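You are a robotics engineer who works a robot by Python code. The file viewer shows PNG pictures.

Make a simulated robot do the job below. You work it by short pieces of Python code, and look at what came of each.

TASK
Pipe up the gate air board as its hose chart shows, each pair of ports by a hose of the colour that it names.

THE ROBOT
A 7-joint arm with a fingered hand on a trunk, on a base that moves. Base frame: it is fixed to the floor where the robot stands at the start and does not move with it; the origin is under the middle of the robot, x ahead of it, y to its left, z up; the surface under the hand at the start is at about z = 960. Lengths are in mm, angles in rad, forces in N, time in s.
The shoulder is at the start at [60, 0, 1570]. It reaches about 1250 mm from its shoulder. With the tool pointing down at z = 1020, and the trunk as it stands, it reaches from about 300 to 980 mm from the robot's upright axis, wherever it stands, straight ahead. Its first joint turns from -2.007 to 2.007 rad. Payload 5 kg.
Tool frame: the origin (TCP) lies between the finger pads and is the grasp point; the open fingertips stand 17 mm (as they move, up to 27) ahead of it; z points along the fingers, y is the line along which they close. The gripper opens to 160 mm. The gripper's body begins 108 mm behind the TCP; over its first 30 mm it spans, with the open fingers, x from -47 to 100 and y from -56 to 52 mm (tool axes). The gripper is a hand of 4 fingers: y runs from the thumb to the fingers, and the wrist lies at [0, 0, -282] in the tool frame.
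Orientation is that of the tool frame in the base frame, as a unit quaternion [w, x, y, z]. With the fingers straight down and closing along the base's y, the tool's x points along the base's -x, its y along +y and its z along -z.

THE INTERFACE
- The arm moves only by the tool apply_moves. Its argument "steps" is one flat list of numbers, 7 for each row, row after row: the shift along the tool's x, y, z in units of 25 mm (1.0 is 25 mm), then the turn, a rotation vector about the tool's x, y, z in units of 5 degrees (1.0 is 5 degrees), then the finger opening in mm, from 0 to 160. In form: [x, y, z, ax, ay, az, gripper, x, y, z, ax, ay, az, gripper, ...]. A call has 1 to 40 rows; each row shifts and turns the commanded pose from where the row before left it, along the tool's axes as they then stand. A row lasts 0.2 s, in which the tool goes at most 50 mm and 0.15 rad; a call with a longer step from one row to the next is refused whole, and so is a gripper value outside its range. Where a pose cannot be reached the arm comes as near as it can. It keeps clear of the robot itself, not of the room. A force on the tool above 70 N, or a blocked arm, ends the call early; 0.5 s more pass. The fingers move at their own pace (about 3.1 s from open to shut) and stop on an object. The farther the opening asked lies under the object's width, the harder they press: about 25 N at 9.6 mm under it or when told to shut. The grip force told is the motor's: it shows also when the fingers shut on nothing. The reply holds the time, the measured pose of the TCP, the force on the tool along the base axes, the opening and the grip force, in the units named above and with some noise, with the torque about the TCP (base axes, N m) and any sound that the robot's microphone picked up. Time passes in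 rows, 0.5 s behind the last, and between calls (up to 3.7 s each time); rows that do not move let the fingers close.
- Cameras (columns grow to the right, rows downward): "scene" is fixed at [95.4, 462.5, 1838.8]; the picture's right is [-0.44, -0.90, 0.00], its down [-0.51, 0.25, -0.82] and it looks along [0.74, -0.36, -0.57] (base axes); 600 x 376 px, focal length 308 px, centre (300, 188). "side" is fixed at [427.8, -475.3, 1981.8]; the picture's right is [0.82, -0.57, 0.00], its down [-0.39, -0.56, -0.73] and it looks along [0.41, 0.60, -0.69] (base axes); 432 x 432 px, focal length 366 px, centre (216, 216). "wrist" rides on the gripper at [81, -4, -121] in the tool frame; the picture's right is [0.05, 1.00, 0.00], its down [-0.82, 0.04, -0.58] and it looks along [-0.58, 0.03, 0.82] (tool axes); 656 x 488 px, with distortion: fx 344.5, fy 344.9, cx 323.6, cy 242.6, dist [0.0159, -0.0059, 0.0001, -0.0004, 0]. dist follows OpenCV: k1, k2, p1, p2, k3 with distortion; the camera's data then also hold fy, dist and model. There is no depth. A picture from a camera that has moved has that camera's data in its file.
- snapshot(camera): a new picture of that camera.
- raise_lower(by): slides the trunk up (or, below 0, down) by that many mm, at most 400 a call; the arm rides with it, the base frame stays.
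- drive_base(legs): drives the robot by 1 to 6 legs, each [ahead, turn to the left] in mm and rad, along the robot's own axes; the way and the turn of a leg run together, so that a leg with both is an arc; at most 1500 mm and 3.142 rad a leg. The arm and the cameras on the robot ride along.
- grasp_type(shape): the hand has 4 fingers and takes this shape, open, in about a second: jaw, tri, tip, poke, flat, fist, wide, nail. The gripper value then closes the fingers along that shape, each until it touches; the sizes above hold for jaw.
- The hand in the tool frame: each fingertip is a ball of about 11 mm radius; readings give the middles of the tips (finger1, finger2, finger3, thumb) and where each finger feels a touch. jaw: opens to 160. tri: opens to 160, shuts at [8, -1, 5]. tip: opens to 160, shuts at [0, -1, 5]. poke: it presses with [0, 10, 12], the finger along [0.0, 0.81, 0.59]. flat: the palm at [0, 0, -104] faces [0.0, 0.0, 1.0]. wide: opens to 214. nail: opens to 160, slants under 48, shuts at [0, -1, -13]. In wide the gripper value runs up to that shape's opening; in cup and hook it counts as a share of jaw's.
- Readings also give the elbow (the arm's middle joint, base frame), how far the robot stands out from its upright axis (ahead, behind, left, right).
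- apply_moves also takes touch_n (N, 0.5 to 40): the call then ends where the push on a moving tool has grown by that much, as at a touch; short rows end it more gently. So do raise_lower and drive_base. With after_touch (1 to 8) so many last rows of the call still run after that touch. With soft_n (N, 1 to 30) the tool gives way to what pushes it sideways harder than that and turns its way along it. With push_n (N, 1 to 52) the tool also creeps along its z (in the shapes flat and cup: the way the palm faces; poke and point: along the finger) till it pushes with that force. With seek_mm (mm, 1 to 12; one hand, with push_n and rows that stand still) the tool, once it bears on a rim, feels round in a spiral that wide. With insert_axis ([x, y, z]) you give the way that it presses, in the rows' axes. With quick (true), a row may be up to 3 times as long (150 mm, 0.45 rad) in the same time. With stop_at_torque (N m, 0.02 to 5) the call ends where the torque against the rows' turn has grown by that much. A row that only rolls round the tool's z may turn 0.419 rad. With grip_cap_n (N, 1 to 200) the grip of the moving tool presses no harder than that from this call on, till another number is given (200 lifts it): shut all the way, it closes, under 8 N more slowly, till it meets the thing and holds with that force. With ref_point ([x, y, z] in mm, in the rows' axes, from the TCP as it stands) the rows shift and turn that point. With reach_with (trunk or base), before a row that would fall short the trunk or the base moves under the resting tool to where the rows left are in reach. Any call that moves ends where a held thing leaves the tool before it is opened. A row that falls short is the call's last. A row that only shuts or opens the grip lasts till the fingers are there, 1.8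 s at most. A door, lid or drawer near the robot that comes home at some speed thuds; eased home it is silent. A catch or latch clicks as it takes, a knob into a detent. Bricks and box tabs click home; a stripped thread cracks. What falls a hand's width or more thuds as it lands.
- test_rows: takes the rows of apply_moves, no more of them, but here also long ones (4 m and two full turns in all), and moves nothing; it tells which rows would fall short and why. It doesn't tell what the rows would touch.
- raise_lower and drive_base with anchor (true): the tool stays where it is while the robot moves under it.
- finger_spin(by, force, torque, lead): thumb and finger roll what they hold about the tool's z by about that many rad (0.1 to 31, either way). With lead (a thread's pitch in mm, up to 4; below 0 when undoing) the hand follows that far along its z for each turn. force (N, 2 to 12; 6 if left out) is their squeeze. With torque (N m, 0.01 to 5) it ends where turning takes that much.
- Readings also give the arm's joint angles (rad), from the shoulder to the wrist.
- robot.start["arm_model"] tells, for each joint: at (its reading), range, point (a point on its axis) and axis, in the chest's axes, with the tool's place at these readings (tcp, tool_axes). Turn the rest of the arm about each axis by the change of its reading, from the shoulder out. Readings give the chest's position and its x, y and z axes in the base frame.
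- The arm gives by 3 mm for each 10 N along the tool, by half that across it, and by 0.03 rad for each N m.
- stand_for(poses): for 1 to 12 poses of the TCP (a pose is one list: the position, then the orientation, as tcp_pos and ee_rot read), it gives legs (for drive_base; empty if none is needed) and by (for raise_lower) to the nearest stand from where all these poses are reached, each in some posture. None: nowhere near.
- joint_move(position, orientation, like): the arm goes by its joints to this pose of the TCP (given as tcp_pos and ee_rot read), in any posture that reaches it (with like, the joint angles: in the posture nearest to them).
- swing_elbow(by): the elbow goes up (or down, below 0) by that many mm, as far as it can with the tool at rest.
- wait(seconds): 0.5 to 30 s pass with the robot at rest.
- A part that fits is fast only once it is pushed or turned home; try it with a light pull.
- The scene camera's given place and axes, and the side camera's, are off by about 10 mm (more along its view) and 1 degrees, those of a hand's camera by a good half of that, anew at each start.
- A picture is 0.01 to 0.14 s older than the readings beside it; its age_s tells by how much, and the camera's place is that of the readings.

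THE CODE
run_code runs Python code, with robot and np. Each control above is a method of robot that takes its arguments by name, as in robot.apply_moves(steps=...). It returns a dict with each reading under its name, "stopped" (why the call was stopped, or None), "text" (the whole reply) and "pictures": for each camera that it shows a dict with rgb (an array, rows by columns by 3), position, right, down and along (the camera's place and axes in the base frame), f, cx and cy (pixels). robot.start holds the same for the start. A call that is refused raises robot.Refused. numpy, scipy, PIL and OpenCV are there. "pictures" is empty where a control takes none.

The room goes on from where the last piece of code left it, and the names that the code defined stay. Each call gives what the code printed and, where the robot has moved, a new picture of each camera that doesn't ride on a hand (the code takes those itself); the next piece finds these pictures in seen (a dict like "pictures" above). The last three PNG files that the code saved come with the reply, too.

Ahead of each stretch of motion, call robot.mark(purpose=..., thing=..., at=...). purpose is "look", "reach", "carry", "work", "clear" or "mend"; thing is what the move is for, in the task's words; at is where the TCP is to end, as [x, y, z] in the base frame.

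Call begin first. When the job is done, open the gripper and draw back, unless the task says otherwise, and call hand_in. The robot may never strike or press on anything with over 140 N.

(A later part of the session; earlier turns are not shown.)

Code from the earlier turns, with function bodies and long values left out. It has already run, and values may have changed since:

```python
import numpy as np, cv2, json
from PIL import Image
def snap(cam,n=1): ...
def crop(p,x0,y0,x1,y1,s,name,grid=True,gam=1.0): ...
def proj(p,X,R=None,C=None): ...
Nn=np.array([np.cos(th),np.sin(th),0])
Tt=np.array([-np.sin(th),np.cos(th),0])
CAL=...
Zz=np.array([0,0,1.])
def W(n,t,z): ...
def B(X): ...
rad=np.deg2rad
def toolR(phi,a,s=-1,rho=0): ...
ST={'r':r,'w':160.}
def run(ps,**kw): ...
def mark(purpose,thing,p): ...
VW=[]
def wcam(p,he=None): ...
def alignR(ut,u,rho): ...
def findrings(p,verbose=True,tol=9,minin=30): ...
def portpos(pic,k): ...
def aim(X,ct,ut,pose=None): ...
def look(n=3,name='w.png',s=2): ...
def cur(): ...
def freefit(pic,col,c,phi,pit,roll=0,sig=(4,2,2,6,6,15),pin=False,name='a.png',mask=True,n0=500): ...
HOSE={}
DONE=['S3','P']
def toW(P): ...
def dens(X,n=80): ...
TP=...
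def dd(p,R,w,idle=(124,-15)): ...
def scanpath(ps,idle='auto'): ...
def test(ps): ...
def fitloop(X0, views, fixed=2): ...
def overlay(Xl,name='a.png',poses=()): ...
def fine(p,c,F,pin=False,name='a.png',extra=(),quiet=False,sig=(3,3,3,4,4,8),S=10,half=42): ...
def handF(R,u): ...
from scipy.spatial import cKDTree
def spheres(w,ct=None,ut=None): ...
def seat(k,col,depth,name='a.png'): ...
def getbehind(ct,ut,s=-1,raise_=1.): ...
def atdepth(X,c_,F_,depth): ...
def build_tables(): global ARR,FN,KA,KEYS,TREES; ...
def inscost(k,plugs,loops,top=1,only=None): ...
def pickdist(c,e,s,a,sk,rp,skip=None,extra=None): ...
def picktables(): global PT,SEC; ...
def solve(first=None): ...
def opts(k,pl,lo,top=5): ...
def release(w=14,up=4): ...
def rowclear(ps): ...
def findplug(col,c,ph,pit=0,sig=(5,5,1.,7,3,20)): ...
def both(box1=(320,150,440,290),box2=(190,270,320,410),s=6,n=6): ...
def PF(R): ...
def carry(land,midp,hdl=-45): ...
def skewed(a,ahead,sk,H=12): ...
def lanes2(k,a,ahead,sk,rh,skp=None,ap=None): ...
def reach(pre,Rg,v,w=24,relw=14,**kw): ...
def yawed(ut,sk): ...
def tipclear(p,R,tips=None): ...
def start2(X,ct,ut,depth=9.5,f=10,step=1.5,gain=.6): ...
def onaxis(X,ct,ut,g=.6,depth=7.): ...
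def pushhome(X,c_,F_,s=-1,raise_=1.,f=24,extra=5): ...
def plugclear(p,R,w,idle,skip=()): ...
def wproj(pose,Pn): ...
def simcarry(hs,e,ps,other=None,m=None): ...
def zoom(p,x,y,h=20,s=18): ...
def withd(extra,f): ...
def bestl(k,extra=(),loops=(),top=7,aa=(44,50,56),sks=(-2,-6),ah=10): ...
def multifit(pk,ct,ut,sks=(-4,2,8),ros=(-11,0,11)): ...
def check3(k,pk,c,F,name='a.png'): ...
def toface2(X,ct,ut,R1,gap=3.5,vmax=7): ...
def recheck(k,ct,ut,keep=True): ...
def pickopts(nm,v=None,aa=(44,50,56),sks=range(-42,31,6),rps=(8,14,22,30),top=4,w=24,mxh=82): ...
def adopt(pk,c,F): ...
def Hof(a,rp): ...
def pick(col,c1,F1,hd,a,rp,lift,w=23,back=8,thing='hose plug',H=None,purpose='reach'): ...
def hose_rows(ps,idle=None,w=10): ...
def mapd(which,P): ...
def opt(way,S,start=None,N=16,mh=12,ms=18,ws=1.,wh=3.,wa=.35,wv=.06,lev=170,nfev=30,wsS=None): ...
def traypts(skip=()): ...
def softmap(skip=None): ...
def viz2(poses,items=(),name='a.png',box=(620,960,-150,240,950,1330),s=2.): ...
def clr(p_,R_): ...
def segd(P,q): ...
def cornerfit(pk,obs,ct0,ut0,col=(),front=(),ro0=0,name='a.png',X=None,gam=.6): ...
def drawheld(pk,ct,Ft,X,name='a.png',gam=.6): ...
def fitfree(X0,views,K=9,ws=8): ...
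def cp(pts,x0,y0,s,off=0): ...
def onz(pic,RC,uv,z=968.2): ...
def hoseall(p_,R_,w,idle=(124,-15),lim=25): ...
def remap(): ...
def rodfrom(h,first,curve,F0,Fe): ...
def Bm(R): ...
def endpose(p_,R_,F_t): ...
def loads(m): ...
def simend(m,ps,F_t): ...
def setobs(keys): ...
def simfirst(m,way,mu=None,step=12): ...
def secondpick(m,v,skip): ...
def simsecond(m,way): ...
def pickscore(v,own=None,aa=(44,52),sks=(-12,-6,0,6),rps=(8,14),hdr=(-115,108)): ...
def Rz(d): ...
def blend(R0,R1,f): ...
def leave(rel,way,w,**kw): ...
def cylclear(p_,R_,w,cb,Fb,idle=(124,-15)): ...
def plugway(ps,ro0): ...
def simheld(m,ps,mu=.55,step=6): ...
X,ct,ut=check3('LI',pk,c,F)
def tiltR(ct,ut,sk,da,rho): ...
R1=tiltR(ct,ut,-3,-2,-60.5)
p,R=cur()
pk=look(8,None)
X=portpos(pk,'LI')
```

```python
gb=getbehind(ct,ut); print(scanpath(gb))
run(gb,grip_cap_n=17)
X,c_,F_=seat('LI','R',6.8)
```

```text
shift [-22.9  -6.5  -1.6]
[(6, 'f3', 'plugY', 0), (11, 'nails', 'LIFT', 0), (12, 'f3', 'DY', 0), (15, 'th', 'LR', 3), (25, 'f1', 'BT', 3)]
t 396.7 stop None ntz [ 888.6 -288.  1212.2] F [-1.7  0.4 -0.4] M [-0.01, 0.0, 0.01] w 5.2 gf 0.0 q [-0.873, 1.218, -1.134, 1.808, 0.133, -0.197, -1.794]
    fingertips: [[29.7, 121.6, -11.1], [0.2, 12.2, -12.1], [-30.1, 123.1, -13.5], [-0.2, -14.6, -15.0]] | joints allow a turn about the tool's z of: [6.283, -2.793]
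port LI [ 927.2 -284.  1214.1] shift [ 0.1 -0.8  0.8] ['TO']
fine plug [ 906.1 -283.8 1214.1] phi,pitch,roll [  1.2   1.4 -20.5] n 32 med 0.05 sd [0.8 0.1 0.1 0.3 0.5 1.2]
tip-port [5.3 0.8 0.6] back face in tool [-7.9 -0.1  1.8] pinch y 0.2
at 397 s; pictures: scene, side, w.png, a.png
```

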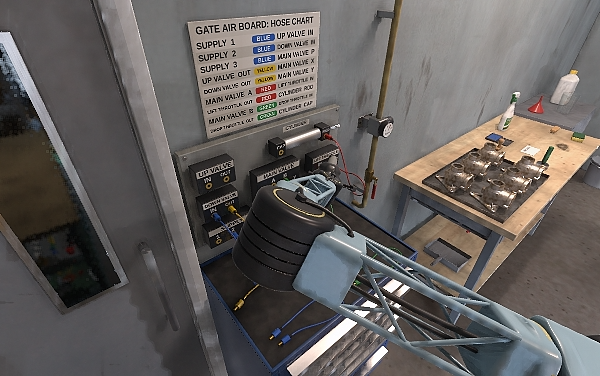

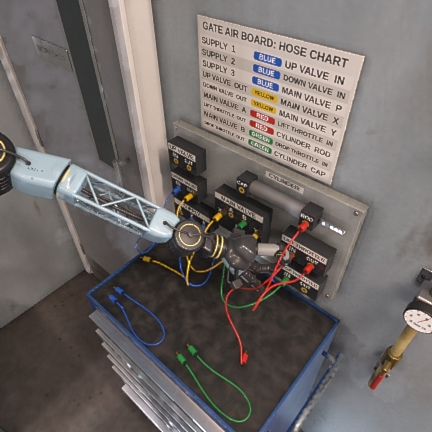

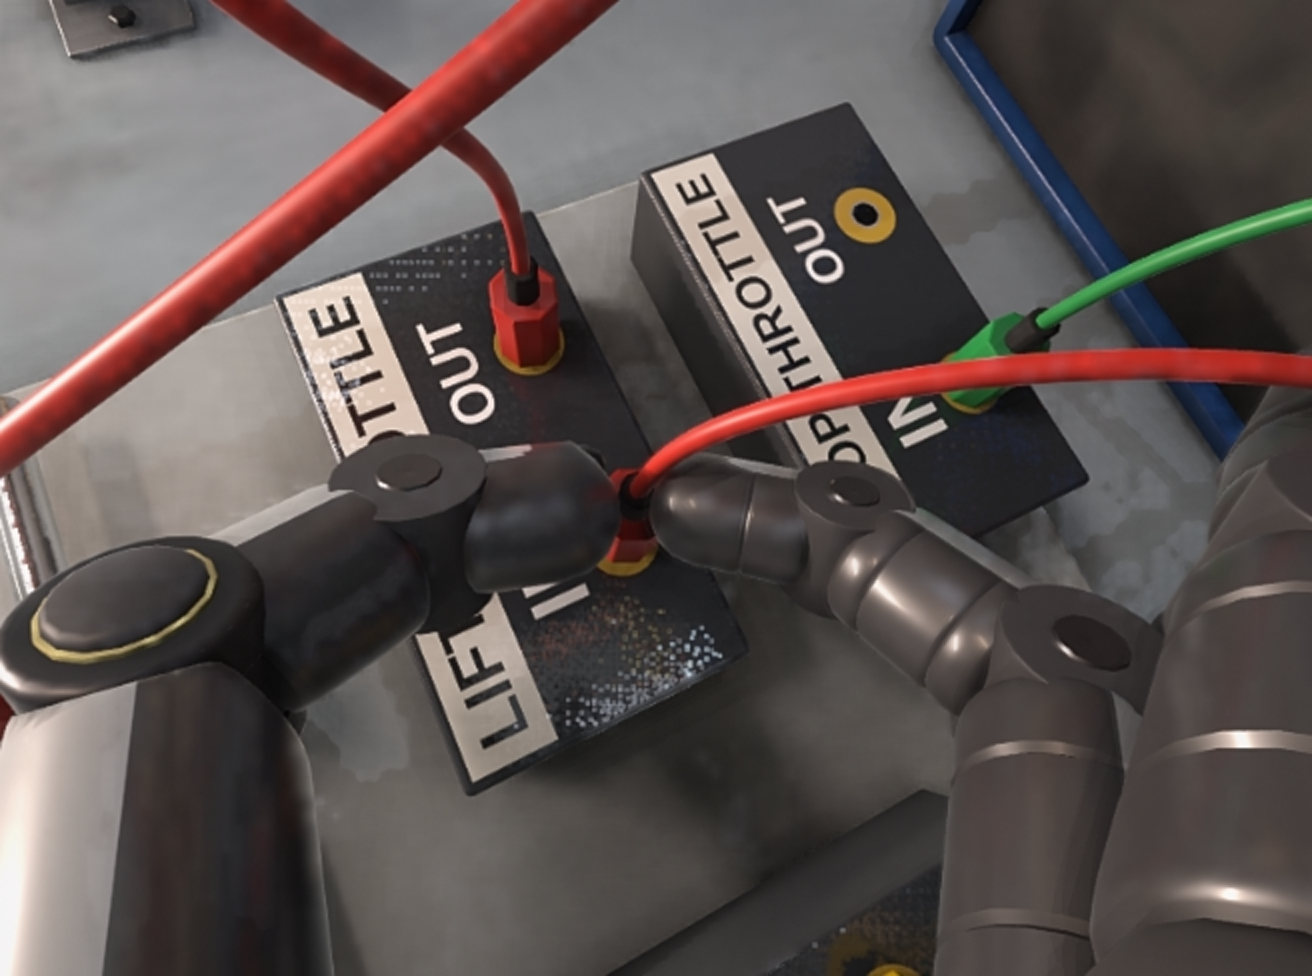

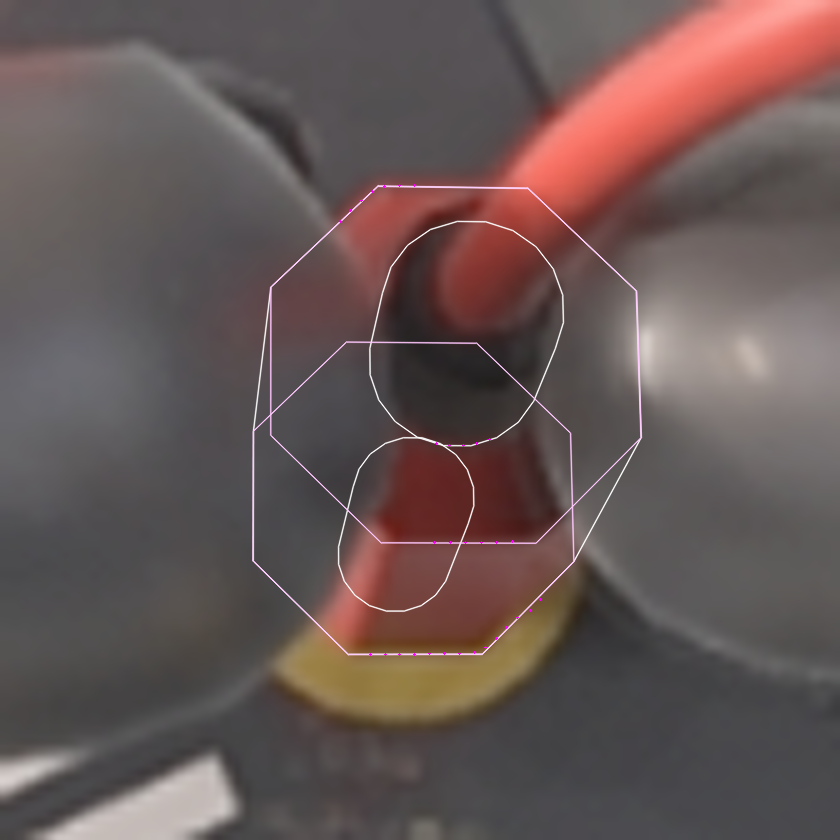

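```python
c2=atdepth(X,c_,F_,6.5)
ok=pushhome(X,c2,F_); print(ok); look(3,'w.png')
pc=snap('scene',10); pd_=snap('side',10)
Image.fromarray(np.hstack([crop(pc,270,170,390,290,7.5,None,gam=.8),crop(pd_,190,250,310,370,7.5,None,gam=.8)])).save('b.png')
```

```text
gap 2.5 side [-0.  -0.1 -0.1] axis [-0.   0.1  0.4] push 15.2
t 399.6 stop None ntz [ 898.2 -288.3 1213.6] F [-11.2   1.2   2.2] M [0.06, -0.09, 0.0] w 6.3 gf 0.1 q [-0.864, 1.227, -1.134, 1.777, 0.131, -0.175, -1.787]
    fingertips: [[29.8, 121.6, -12.1], [-1.0, 13.1, -12.0], [-30.1, 125.7, -15.8], [-0.2, -15.4, -13.7]] | touch: [-, [-0.7, 5.0, -7.8], -, [-6.8, -6.2, -1.9]] | joints allow a turn about the tool's z of: [6.283, -2.793] | heard: snap
True
at 400 s; pictures: scene, side, w.png, b.png
```

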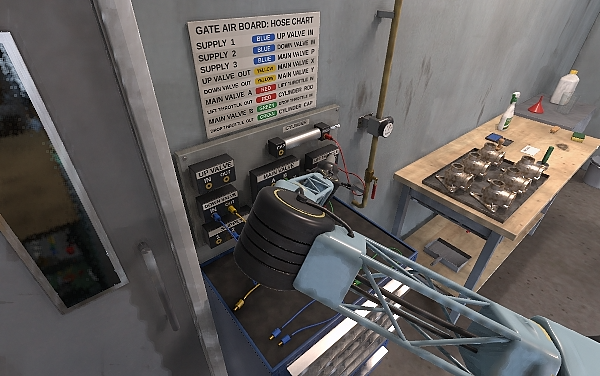

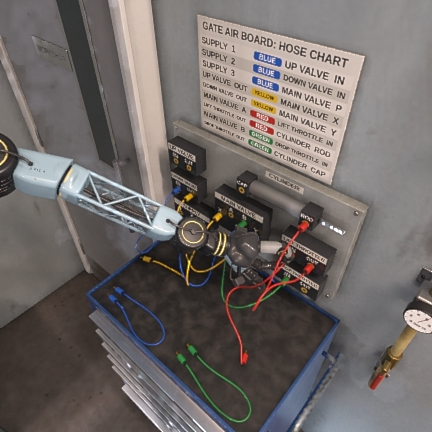

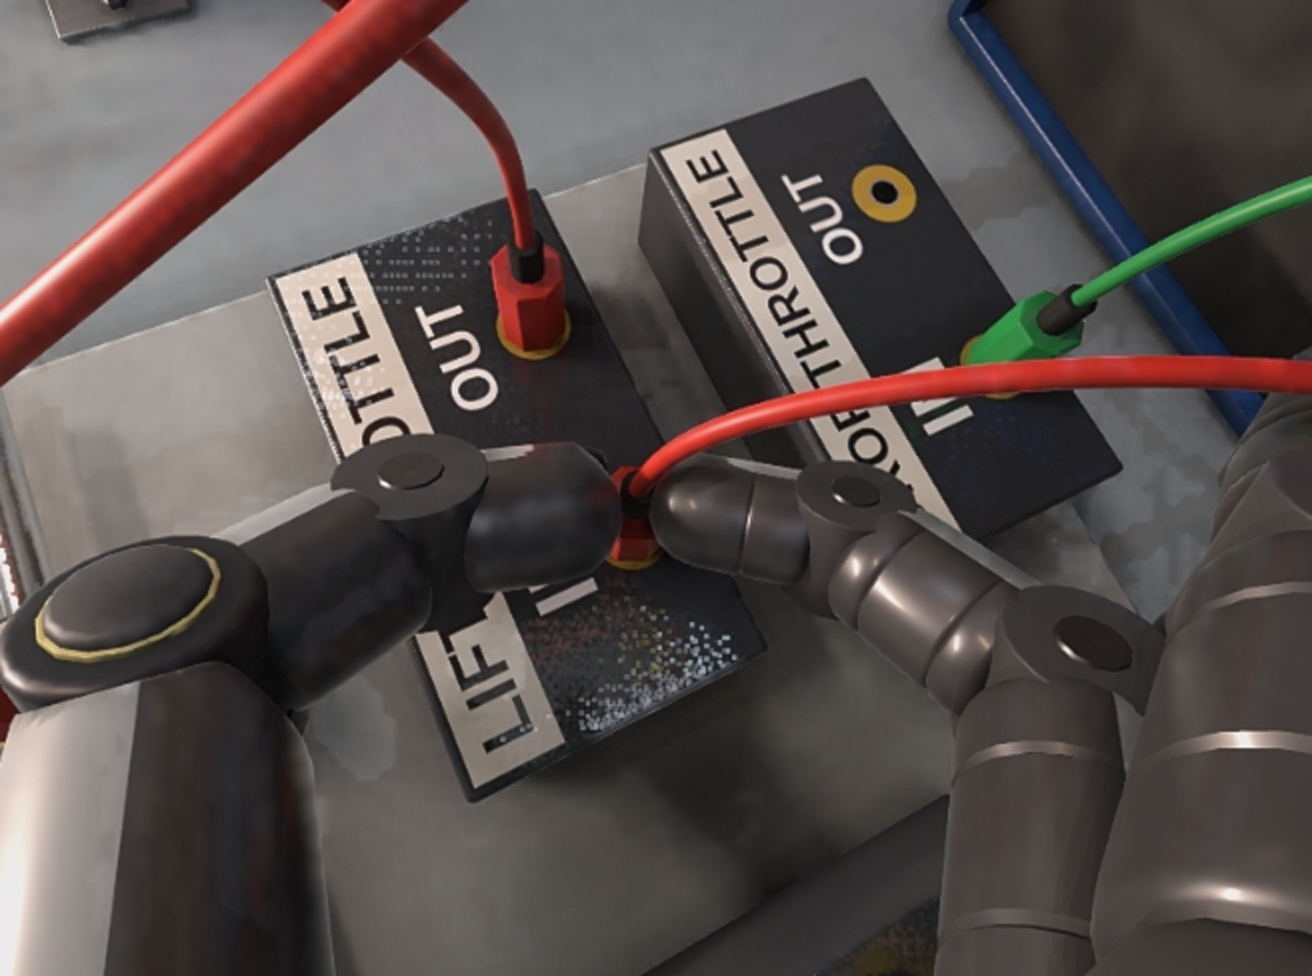

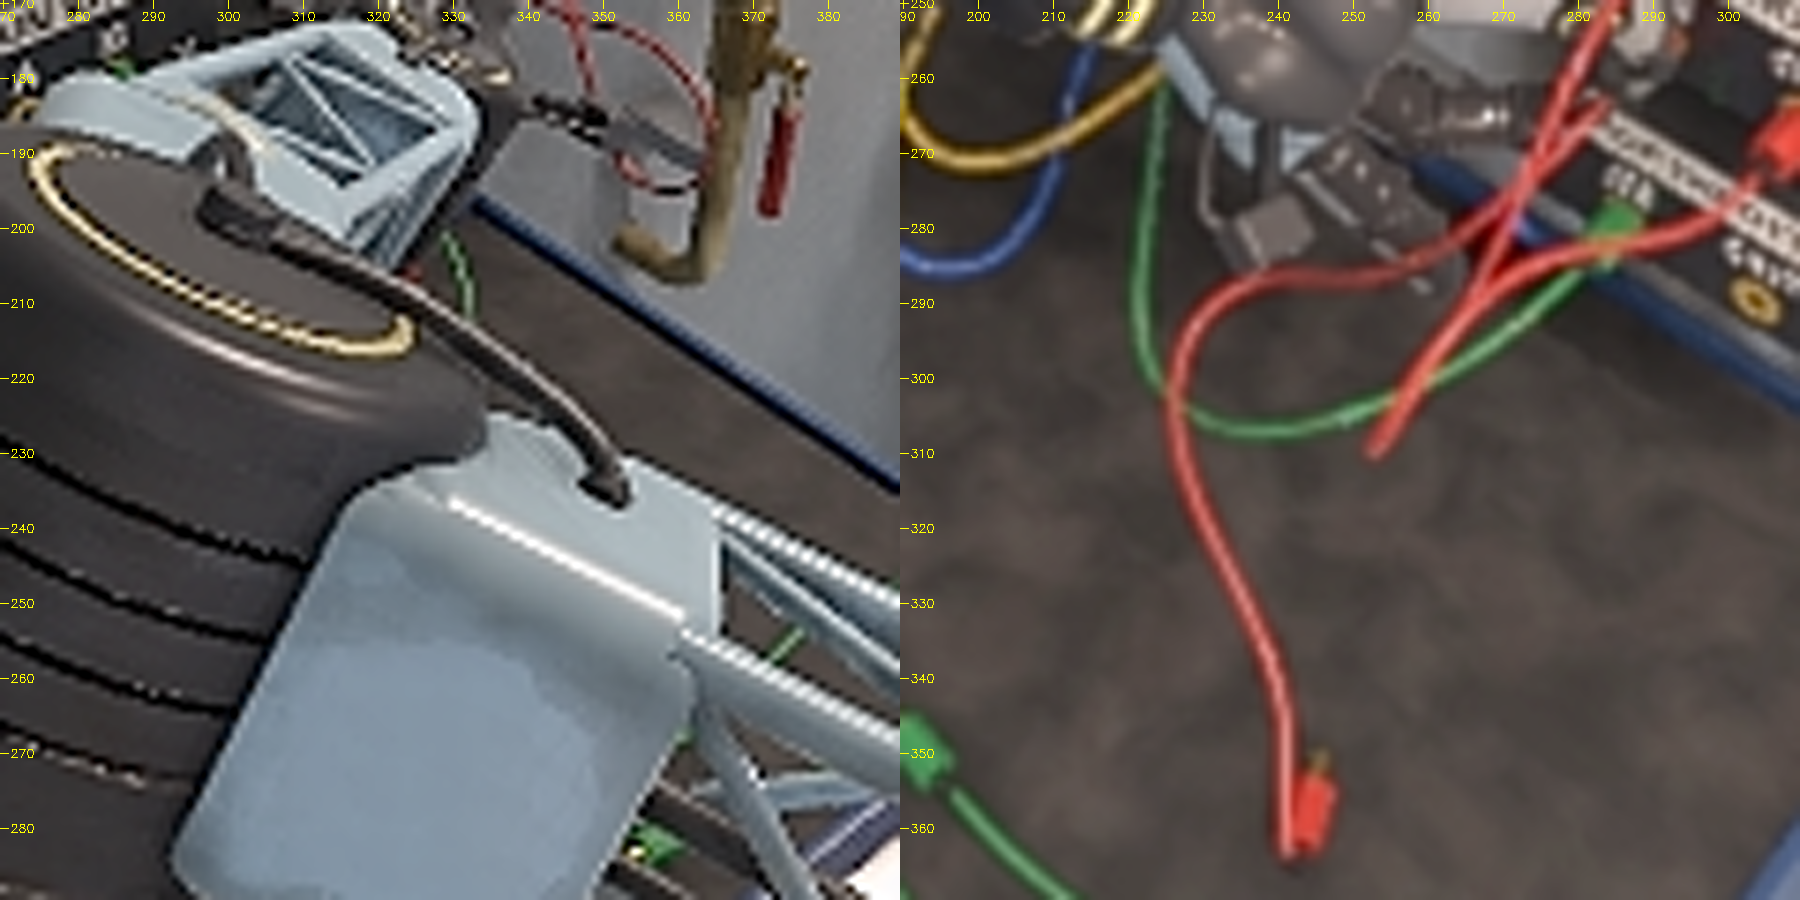

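```python
DONE.append('LI'); pk=VW[-1]
wL=np.array([(322,238),(335,225),(360,211),(400,199),(450,191),(500,187),(560,185),(610,186),(650,188)],float)
sL=cp([(1600,105),(1540,168),(1480,228),(1420,265),(1350,279),(1270,280),(1215,300),(1182,355),(1177,420),(1195,490),(1235,580),(1270,660),(1287,740),(1289,820)],190,250,7.5,900)
A_=onz(pd_,CAL['side'],cp([(1313,812)],190,250,7.5,900)[0]); print(A_.round())
L0=np.array([[895,-283,1213],[850,-268,1185],[810,-235,1145],[775,-195,1115],[740,-185,1075],[715,-215,1040],[695,-255,1010],[690,-280,980]],float)
RL=fitfree(L0,[(pk,wcam(pk),wL,1.5),(pd_,CAL['side'],sL,.4)],K=11); print(RL[::5].round(), np.linalg.norm(np.diff(RL,axis=0),axis=1).sum())
p,R=cur(); viz2([(p,R,6,(124,-15))],[('m',RL)],s=1.3,name='a.png',box=(560,960,-440,40,950,1400))
```

```text
[ 712. -305.  968.]
res 0.44
[[ 895. -283. 1213.]
 [ 865. -284. 1205.]
 [ 847. -272. 1177.]
 [ 832. -250. 1145.]
 [ 818. -222. 1123.]
 [ 804. -196. 1110.]
 [ 787. -182. 1092.]
 [ 770. -187. 1071.]
 [ 755. -205. 1053.]
 [ 743. -230. 1038.]
 [ 733. -255. 1024.]
 [ 726. -275. 1010.]] 369.6227905757299
at 400 s; pictures: a.png
```

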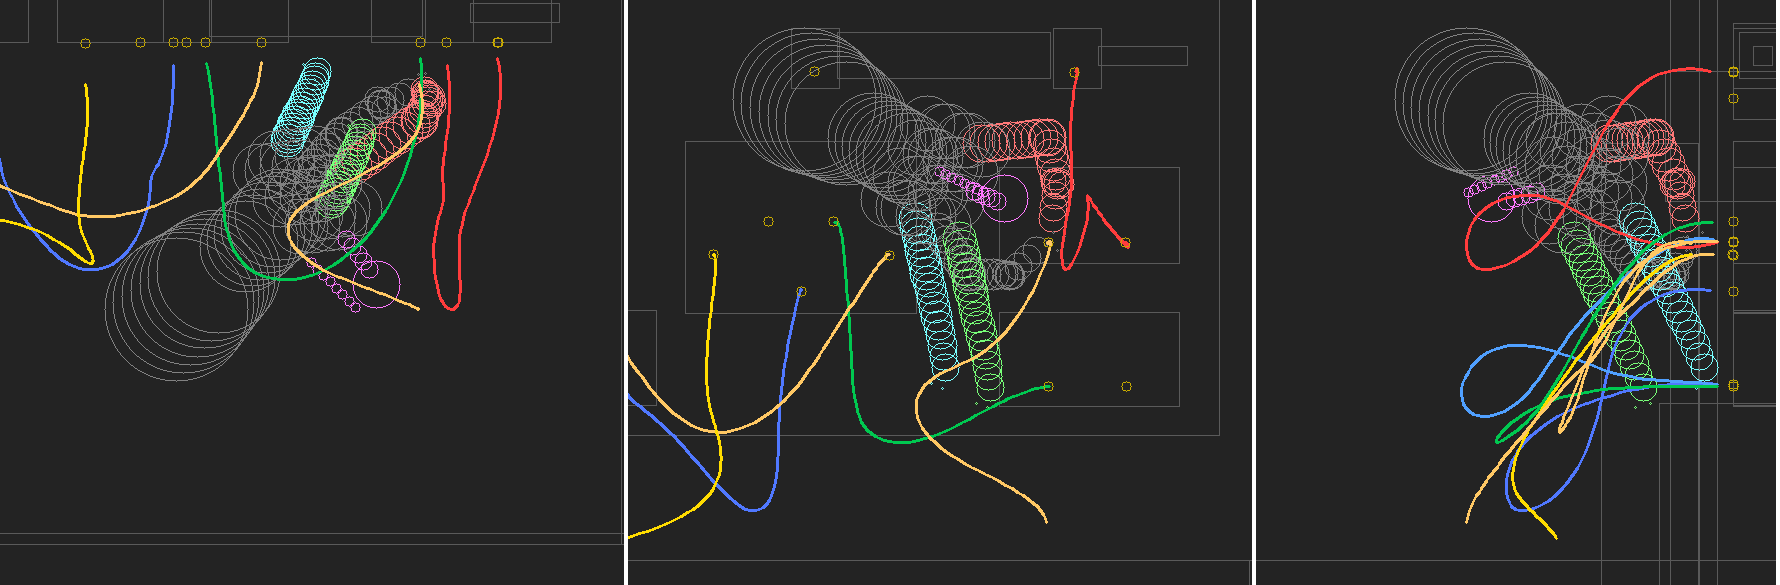

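```python
HOSE['RL']=RL; TP['R2b']=(712,-305,10); remap(); softmap([])
p,R=cur(); S=spheres(20)
r1=(p-Nn*4,R,12); r2=(p-Nn*13+Tt*8+Zz*4,R,15); r3=(p-Nn*26+Tt*18+Zz*28,R,18)
Rm=toolR(-15,52,-1,5); goal=(W(650,-262,1120),Rm)
man=[(p-Nn*50+Tt*28+Zz*62,R),(W(770,-245,1275),blend(R,Rm,.35)),(W(680,-245,1215),blend(R,Rm,.75)),goal]
way=opt(man,S,start=r3[:2],ms=18,N=14,ws=1.2,wa=.7,wv=.16,nfev=8)
ps=leave([r1,r2],[r3]+way,20,vmax=38,wmax=.14); test(ps); hose_rows(ps,(124,-15),18)
```

```text
opt 2210 -> 910 it 7
15 rows [(-4, 'nails', 'plugLI', 0), (-1, 'f1', 'RL', 1), (14, 'f3', 'DY', 4), (15, 'th', 'LR', 2), (17, 'f3', 'BT', 6), (22, 'f3', 'plugY', 0)] 
  every row is in reach
fingertips at the last pose, as now bent (base frame): [[671.0, 23.0, 1122.0], [693.0, -87.0, 1131.0], [717.0, 22.0, 1161.0], [691.0, -115.0, 1130.0]]
[ 893. -288. 1214.] hd -48 pit 23 {'LR': (19, 'th'), 'DY': (24, 'f3'), 'RL': (1, 'f1')} (-1, 'nails', 'plugLI')
[ 884. -280. 1218.] hd -48 pit 23 {'LR': (16, 'th'), 'DY': (21, 'f3'), 'RL': (-1, 'f1')} (6, 'nails', 'plugLI')
[ 877. -275. 1231.] hd -48 pit 23 {'LR': (15, 'th'), 'DY': (20, 'f3'), 'RL': (1, 'f1')} (15, 'nails', 'plugLI')
[ 864. -268. 1246.] hd -47 pit 22 {'LR': (16, 'th'), 'DY': (17, 'f3'), 'RL': (6, 'f1')} (24, 'f3', 'plugY')
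[ 843. -264. 1256.] hd -45 pit 20 {'LR': (15, 'th'), 'DY': (14, 'f3'), 'RL': (13, 'f1')} (27, 'f3', 'plugY')
[ 808. -262. 1256.] hd -43 pit 21 {'BT': (24, 'f3'), 'DY': (18, 'f3'), 'RL': (23, 'f1')} (52, 'f3', 'plugY')
[ 778. -264. 1244.] hd -42 pit 25 {'BT': (17, 'f3')} (78, 'f3', 'plugY')
[ 756. -266. 1230.] hd -40 pit 30 {'LR': (24, 'th')} (97, 'f3', 'plugY')
[ 737. -266. 1214.] hd -38 pit 34 {'LR': (18, 'th')} (99, 'f2', 'tray')
[ 720. -266. 1197.] hd -34 pit 38 {'LR': (18, 'th')} (99, 'f2', 'tray')
[ 703. -266. 1180.] hd -30 pit 42 {} (99, 'f2', 'tray')
[ 687. -266. 1161.] hd -24 pit 46 {} (99, 'f2', 'tray')
[ 670. -264. 1142.] hd -18 pit 49 {} (99, 'f2', 'tray')
[ 657. -263. 1127.] hd -12 pit 51 {} (99, 'f2', 'tray')
[ 650. -262. 1120.] hd -9 pit 52 {} (99, 'f2', 'tray')
at 400 s; pictures: scene, side
```

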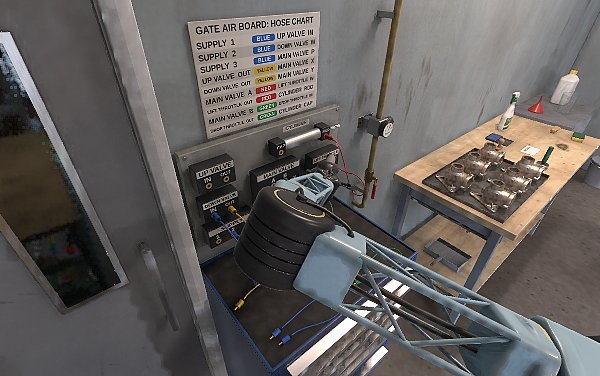

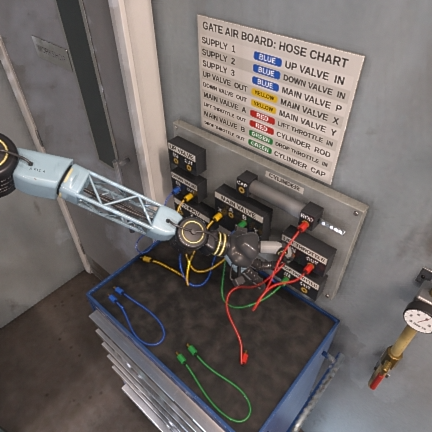

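```python
mark('clear','red hose at LIFT THROTTLE IN',goal[0]); r=run(ps)
pk=look(8,'w.png'); pc=snap('scene',10); pd_=snap('side',10)
Image.fromarray(np.hstack([crop(pc,270,160,390,280,7.5,None,gam=.8),crop(pd_,190,250,310,370,7.5,None,gam=.8)])).save('b.png')
```

```text
t 403.2 stop None ntz [ 656.7 -263.5 1120.4] F [ 0.3 -0.1  0.6] M [-0.02, -0.02, 0.01] w 19.8 gf 0.0 q [-0.106, 0.607, -0.4, 2.278, -0.794, -0.531, -0.815]
    fingertips: [[29.6, 125.7, -14.4], [-0.9, 19.7, -12.3], [-30.1, 125.7, -15.8], [-0.2, -23.5, -14.2]] | joints allow a turn about the tool's z of: [6.283, -3.316]
at 403 s; pictures: scene, side, w.png, b.png
```

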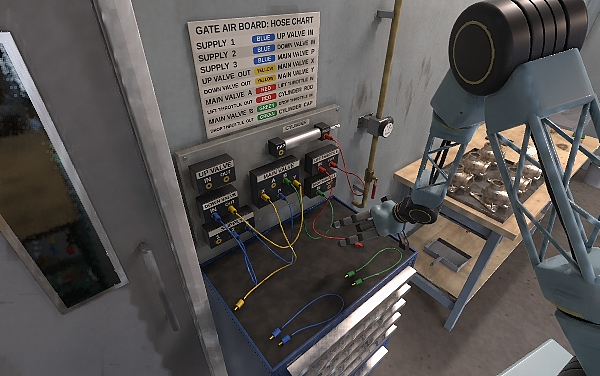

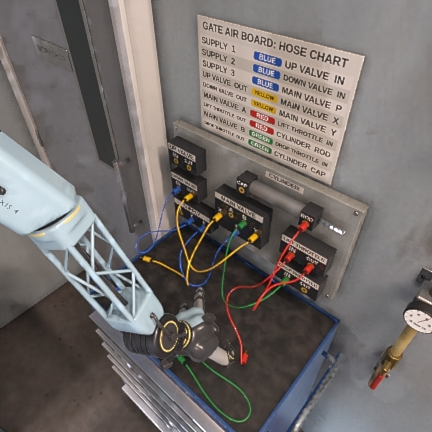

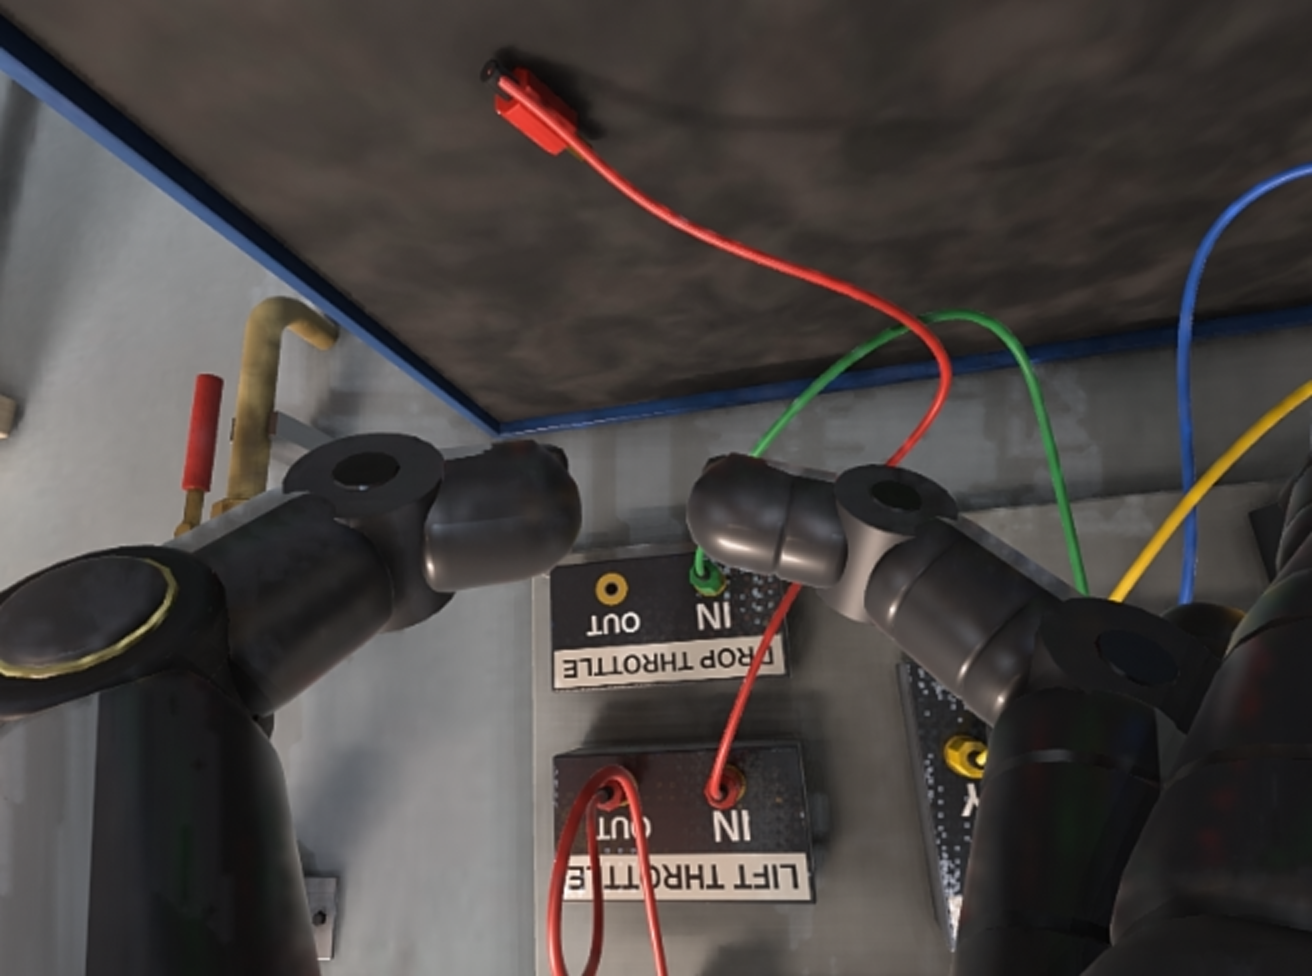

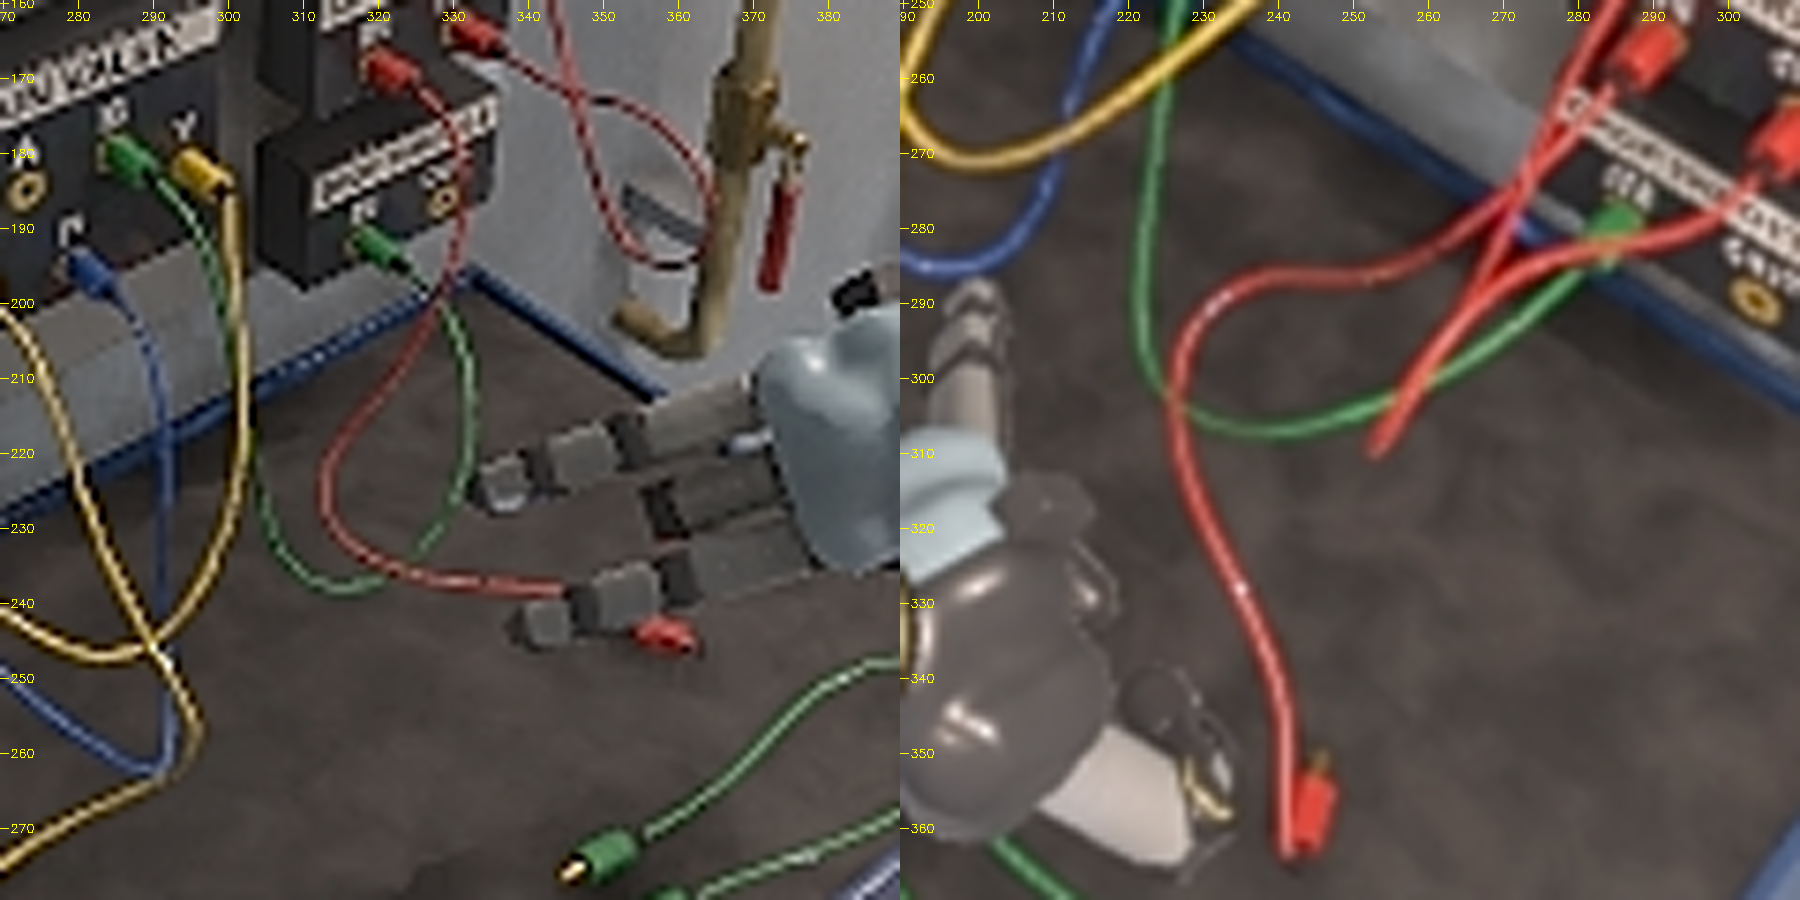

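```python
pk=look(16,None); crop(pk,225,10,335,120,9,'b.png',gam=.8)
cb,Fb=freefit(pk,'R',W(712,-305,968),25,0,sig=(6,6,1.,15,3,20),name=None); cb,Fb=fine(pk,cb,Fb,name='a.png')
```

```text
plug [ 708.8 -302.2  968.9] phi,pitch,roll [24.2  1.9 -8. ] score 0.64 n 130 med 0.21 sd [0.5 0.1 0.5 0.4 0.4 0.4]
fine plug [ 710.7 -303.   966.8] phi,pitch,roll [24.6  0.5  0.5] n 113 med 0.14 sd [0.6 0.1 0.6 0.3 0.4 0.5]
at 403 s; pictures: b.png, a.png
```

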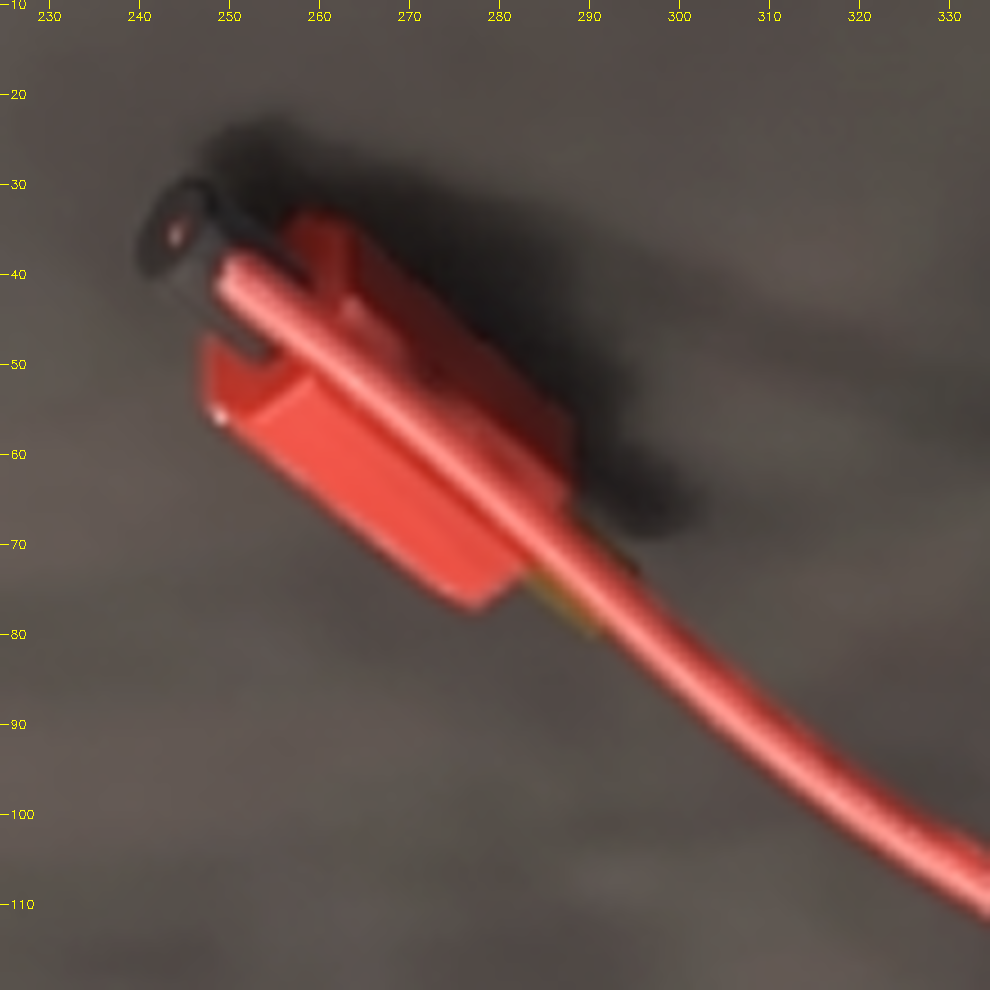

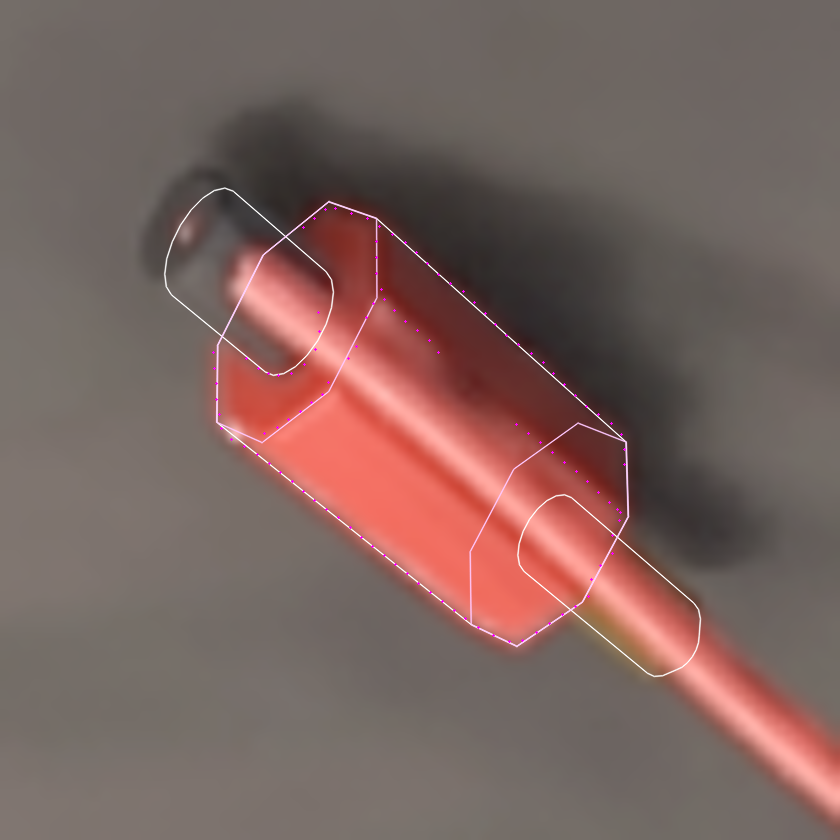

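```python
TP['R2b']=(710.7,-303,24.6)
wL=np.array([(250,40),(265,52),(285,69),(305,88),(335,107),(370,124),(410,139),(445,154),(466,170),(474,188),(468,208),(450,230),(396,297),(380,328),(368,360),(360,385)],float)
sL=cp([(1600,105),(1540,168),(1480,228),(1420,265),(1350,279),(1270,280),(1215,300),(1182,355),(1177,420),(1195,490),(1235,580),(1270,660),(1287,740),(1289,820)],190,250,7.5,900)
cL=cp([(425,92),(455,130),(465,200),(452,280),(415,355),(365,415),(330,465),(328,510),(355,550),(410,575),(480,585),(560,590)],270,160,7.5)
J=B(cb-Fb[:,0]*22)
L0=np.array([[895,-283,1213],[850,-272,1180],[815,-225,1125],[780,-185,1090],[750,-200,1060],[735,-245,1030],[715,-285,1000],J],float)
RL=fitloop(L0,[(pk,wcam(pk),wL),(pd_,CAL['side'],sL),(pc,CAL['scene'],cL)]); print(RL[::4].round(),J.round())
HOSE['RL']=RL; print('gap to green',cKDTree(dens(HOSE['BT'],300)).query(dens(RL,300))[0].min())
p,R=cur(); viz2([],[],s=1.3,name='a.png',box=(560,960,-440,40,950,1400))
```

```text
rms px 0.39 length 465.0
[[ 895. -283. 1213.]
 [ 872. -283. 1211.]
 [ 852. -275. 1194.]
 [ 836. -263. 1170.]
 [ 828. -247. 1142.]
 [ 828. -228. 1117.]
 [ 831. -207. 1094.]
 [ 831. -187. 1076.]
 [ 827. -171. 1062.]
 [ 815. -163. 1051.]
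 [ 800. -166. 1042.]
 [ 784. -176. 1036.]
 [ 770. -191. 1029.]
 [ 759. -210. 1023.]
 [ 750. -230. 1016.]
 [ 741. -250. 1006.]
 [ 733. -268.  997.]
 [ 724. -280.  989.]
 [ 714. -290.  981.]
 [ 702. -300.  974.]] [ 691. -312.  967.]
gap to green 40.912559059064606
at 403 s; pictures: a.png
```

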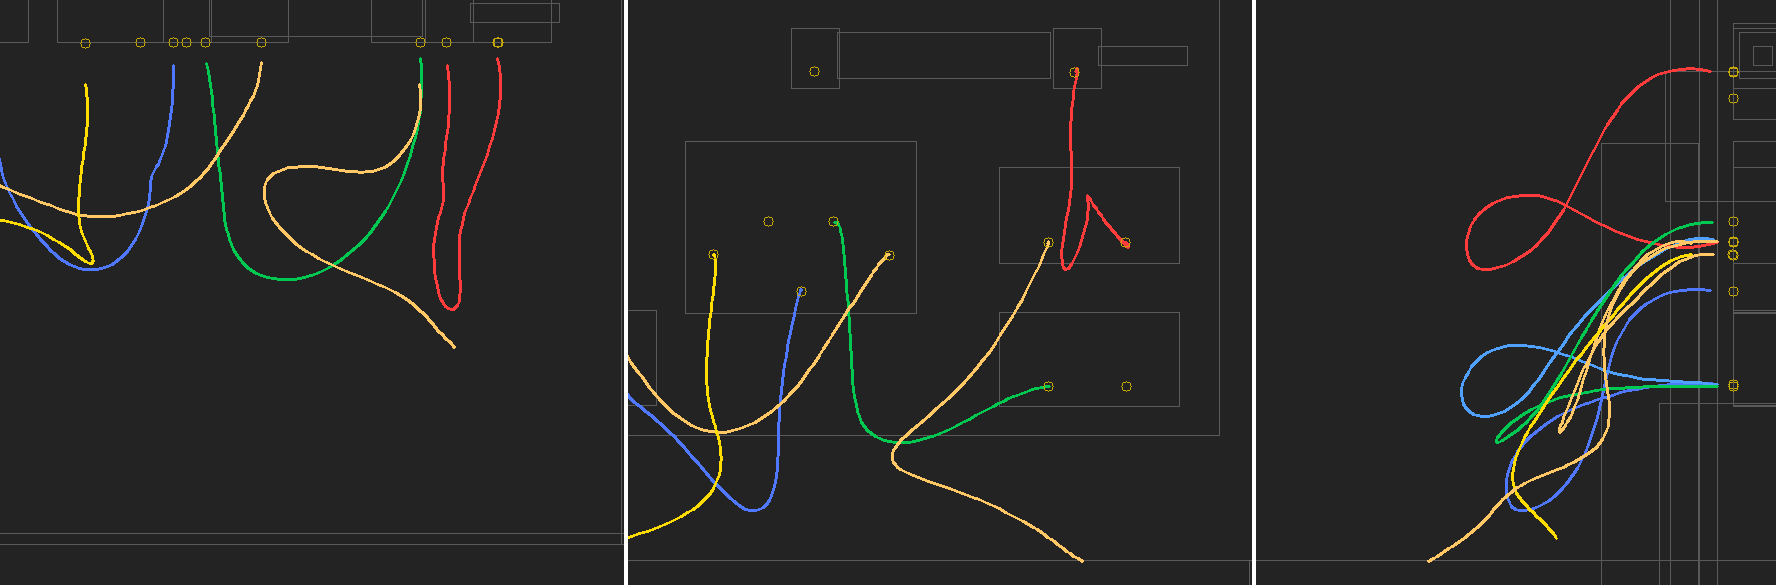

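```python
pc=snap('scene',20); pd_=snap('side',20)
Image.fromarray(np.hstack([crop(pk,430,140,500,200,10,None),crop(pd_,212,288,247,318,20,None)[:600],crop(pc,308,222,338,252,20,None)])).save('b.png')
overlay([RL,HOSE['BT']])
im=crop(pk,200,0,656,420,2.5,None)
for L in (RL,HOSE['BT'],HOSE['SP'],HOSE['DY']): cv2.polylines(im,[((proj(pk,toW(L),*wcam(pk))-[200,0]+.5)*2.5).astype(np.int32)],False,(255,255,255),1)
Image.fromarray(im).save('c.png')
```

```text
at 403 s; pictures: b.png, a.png, c.png
```

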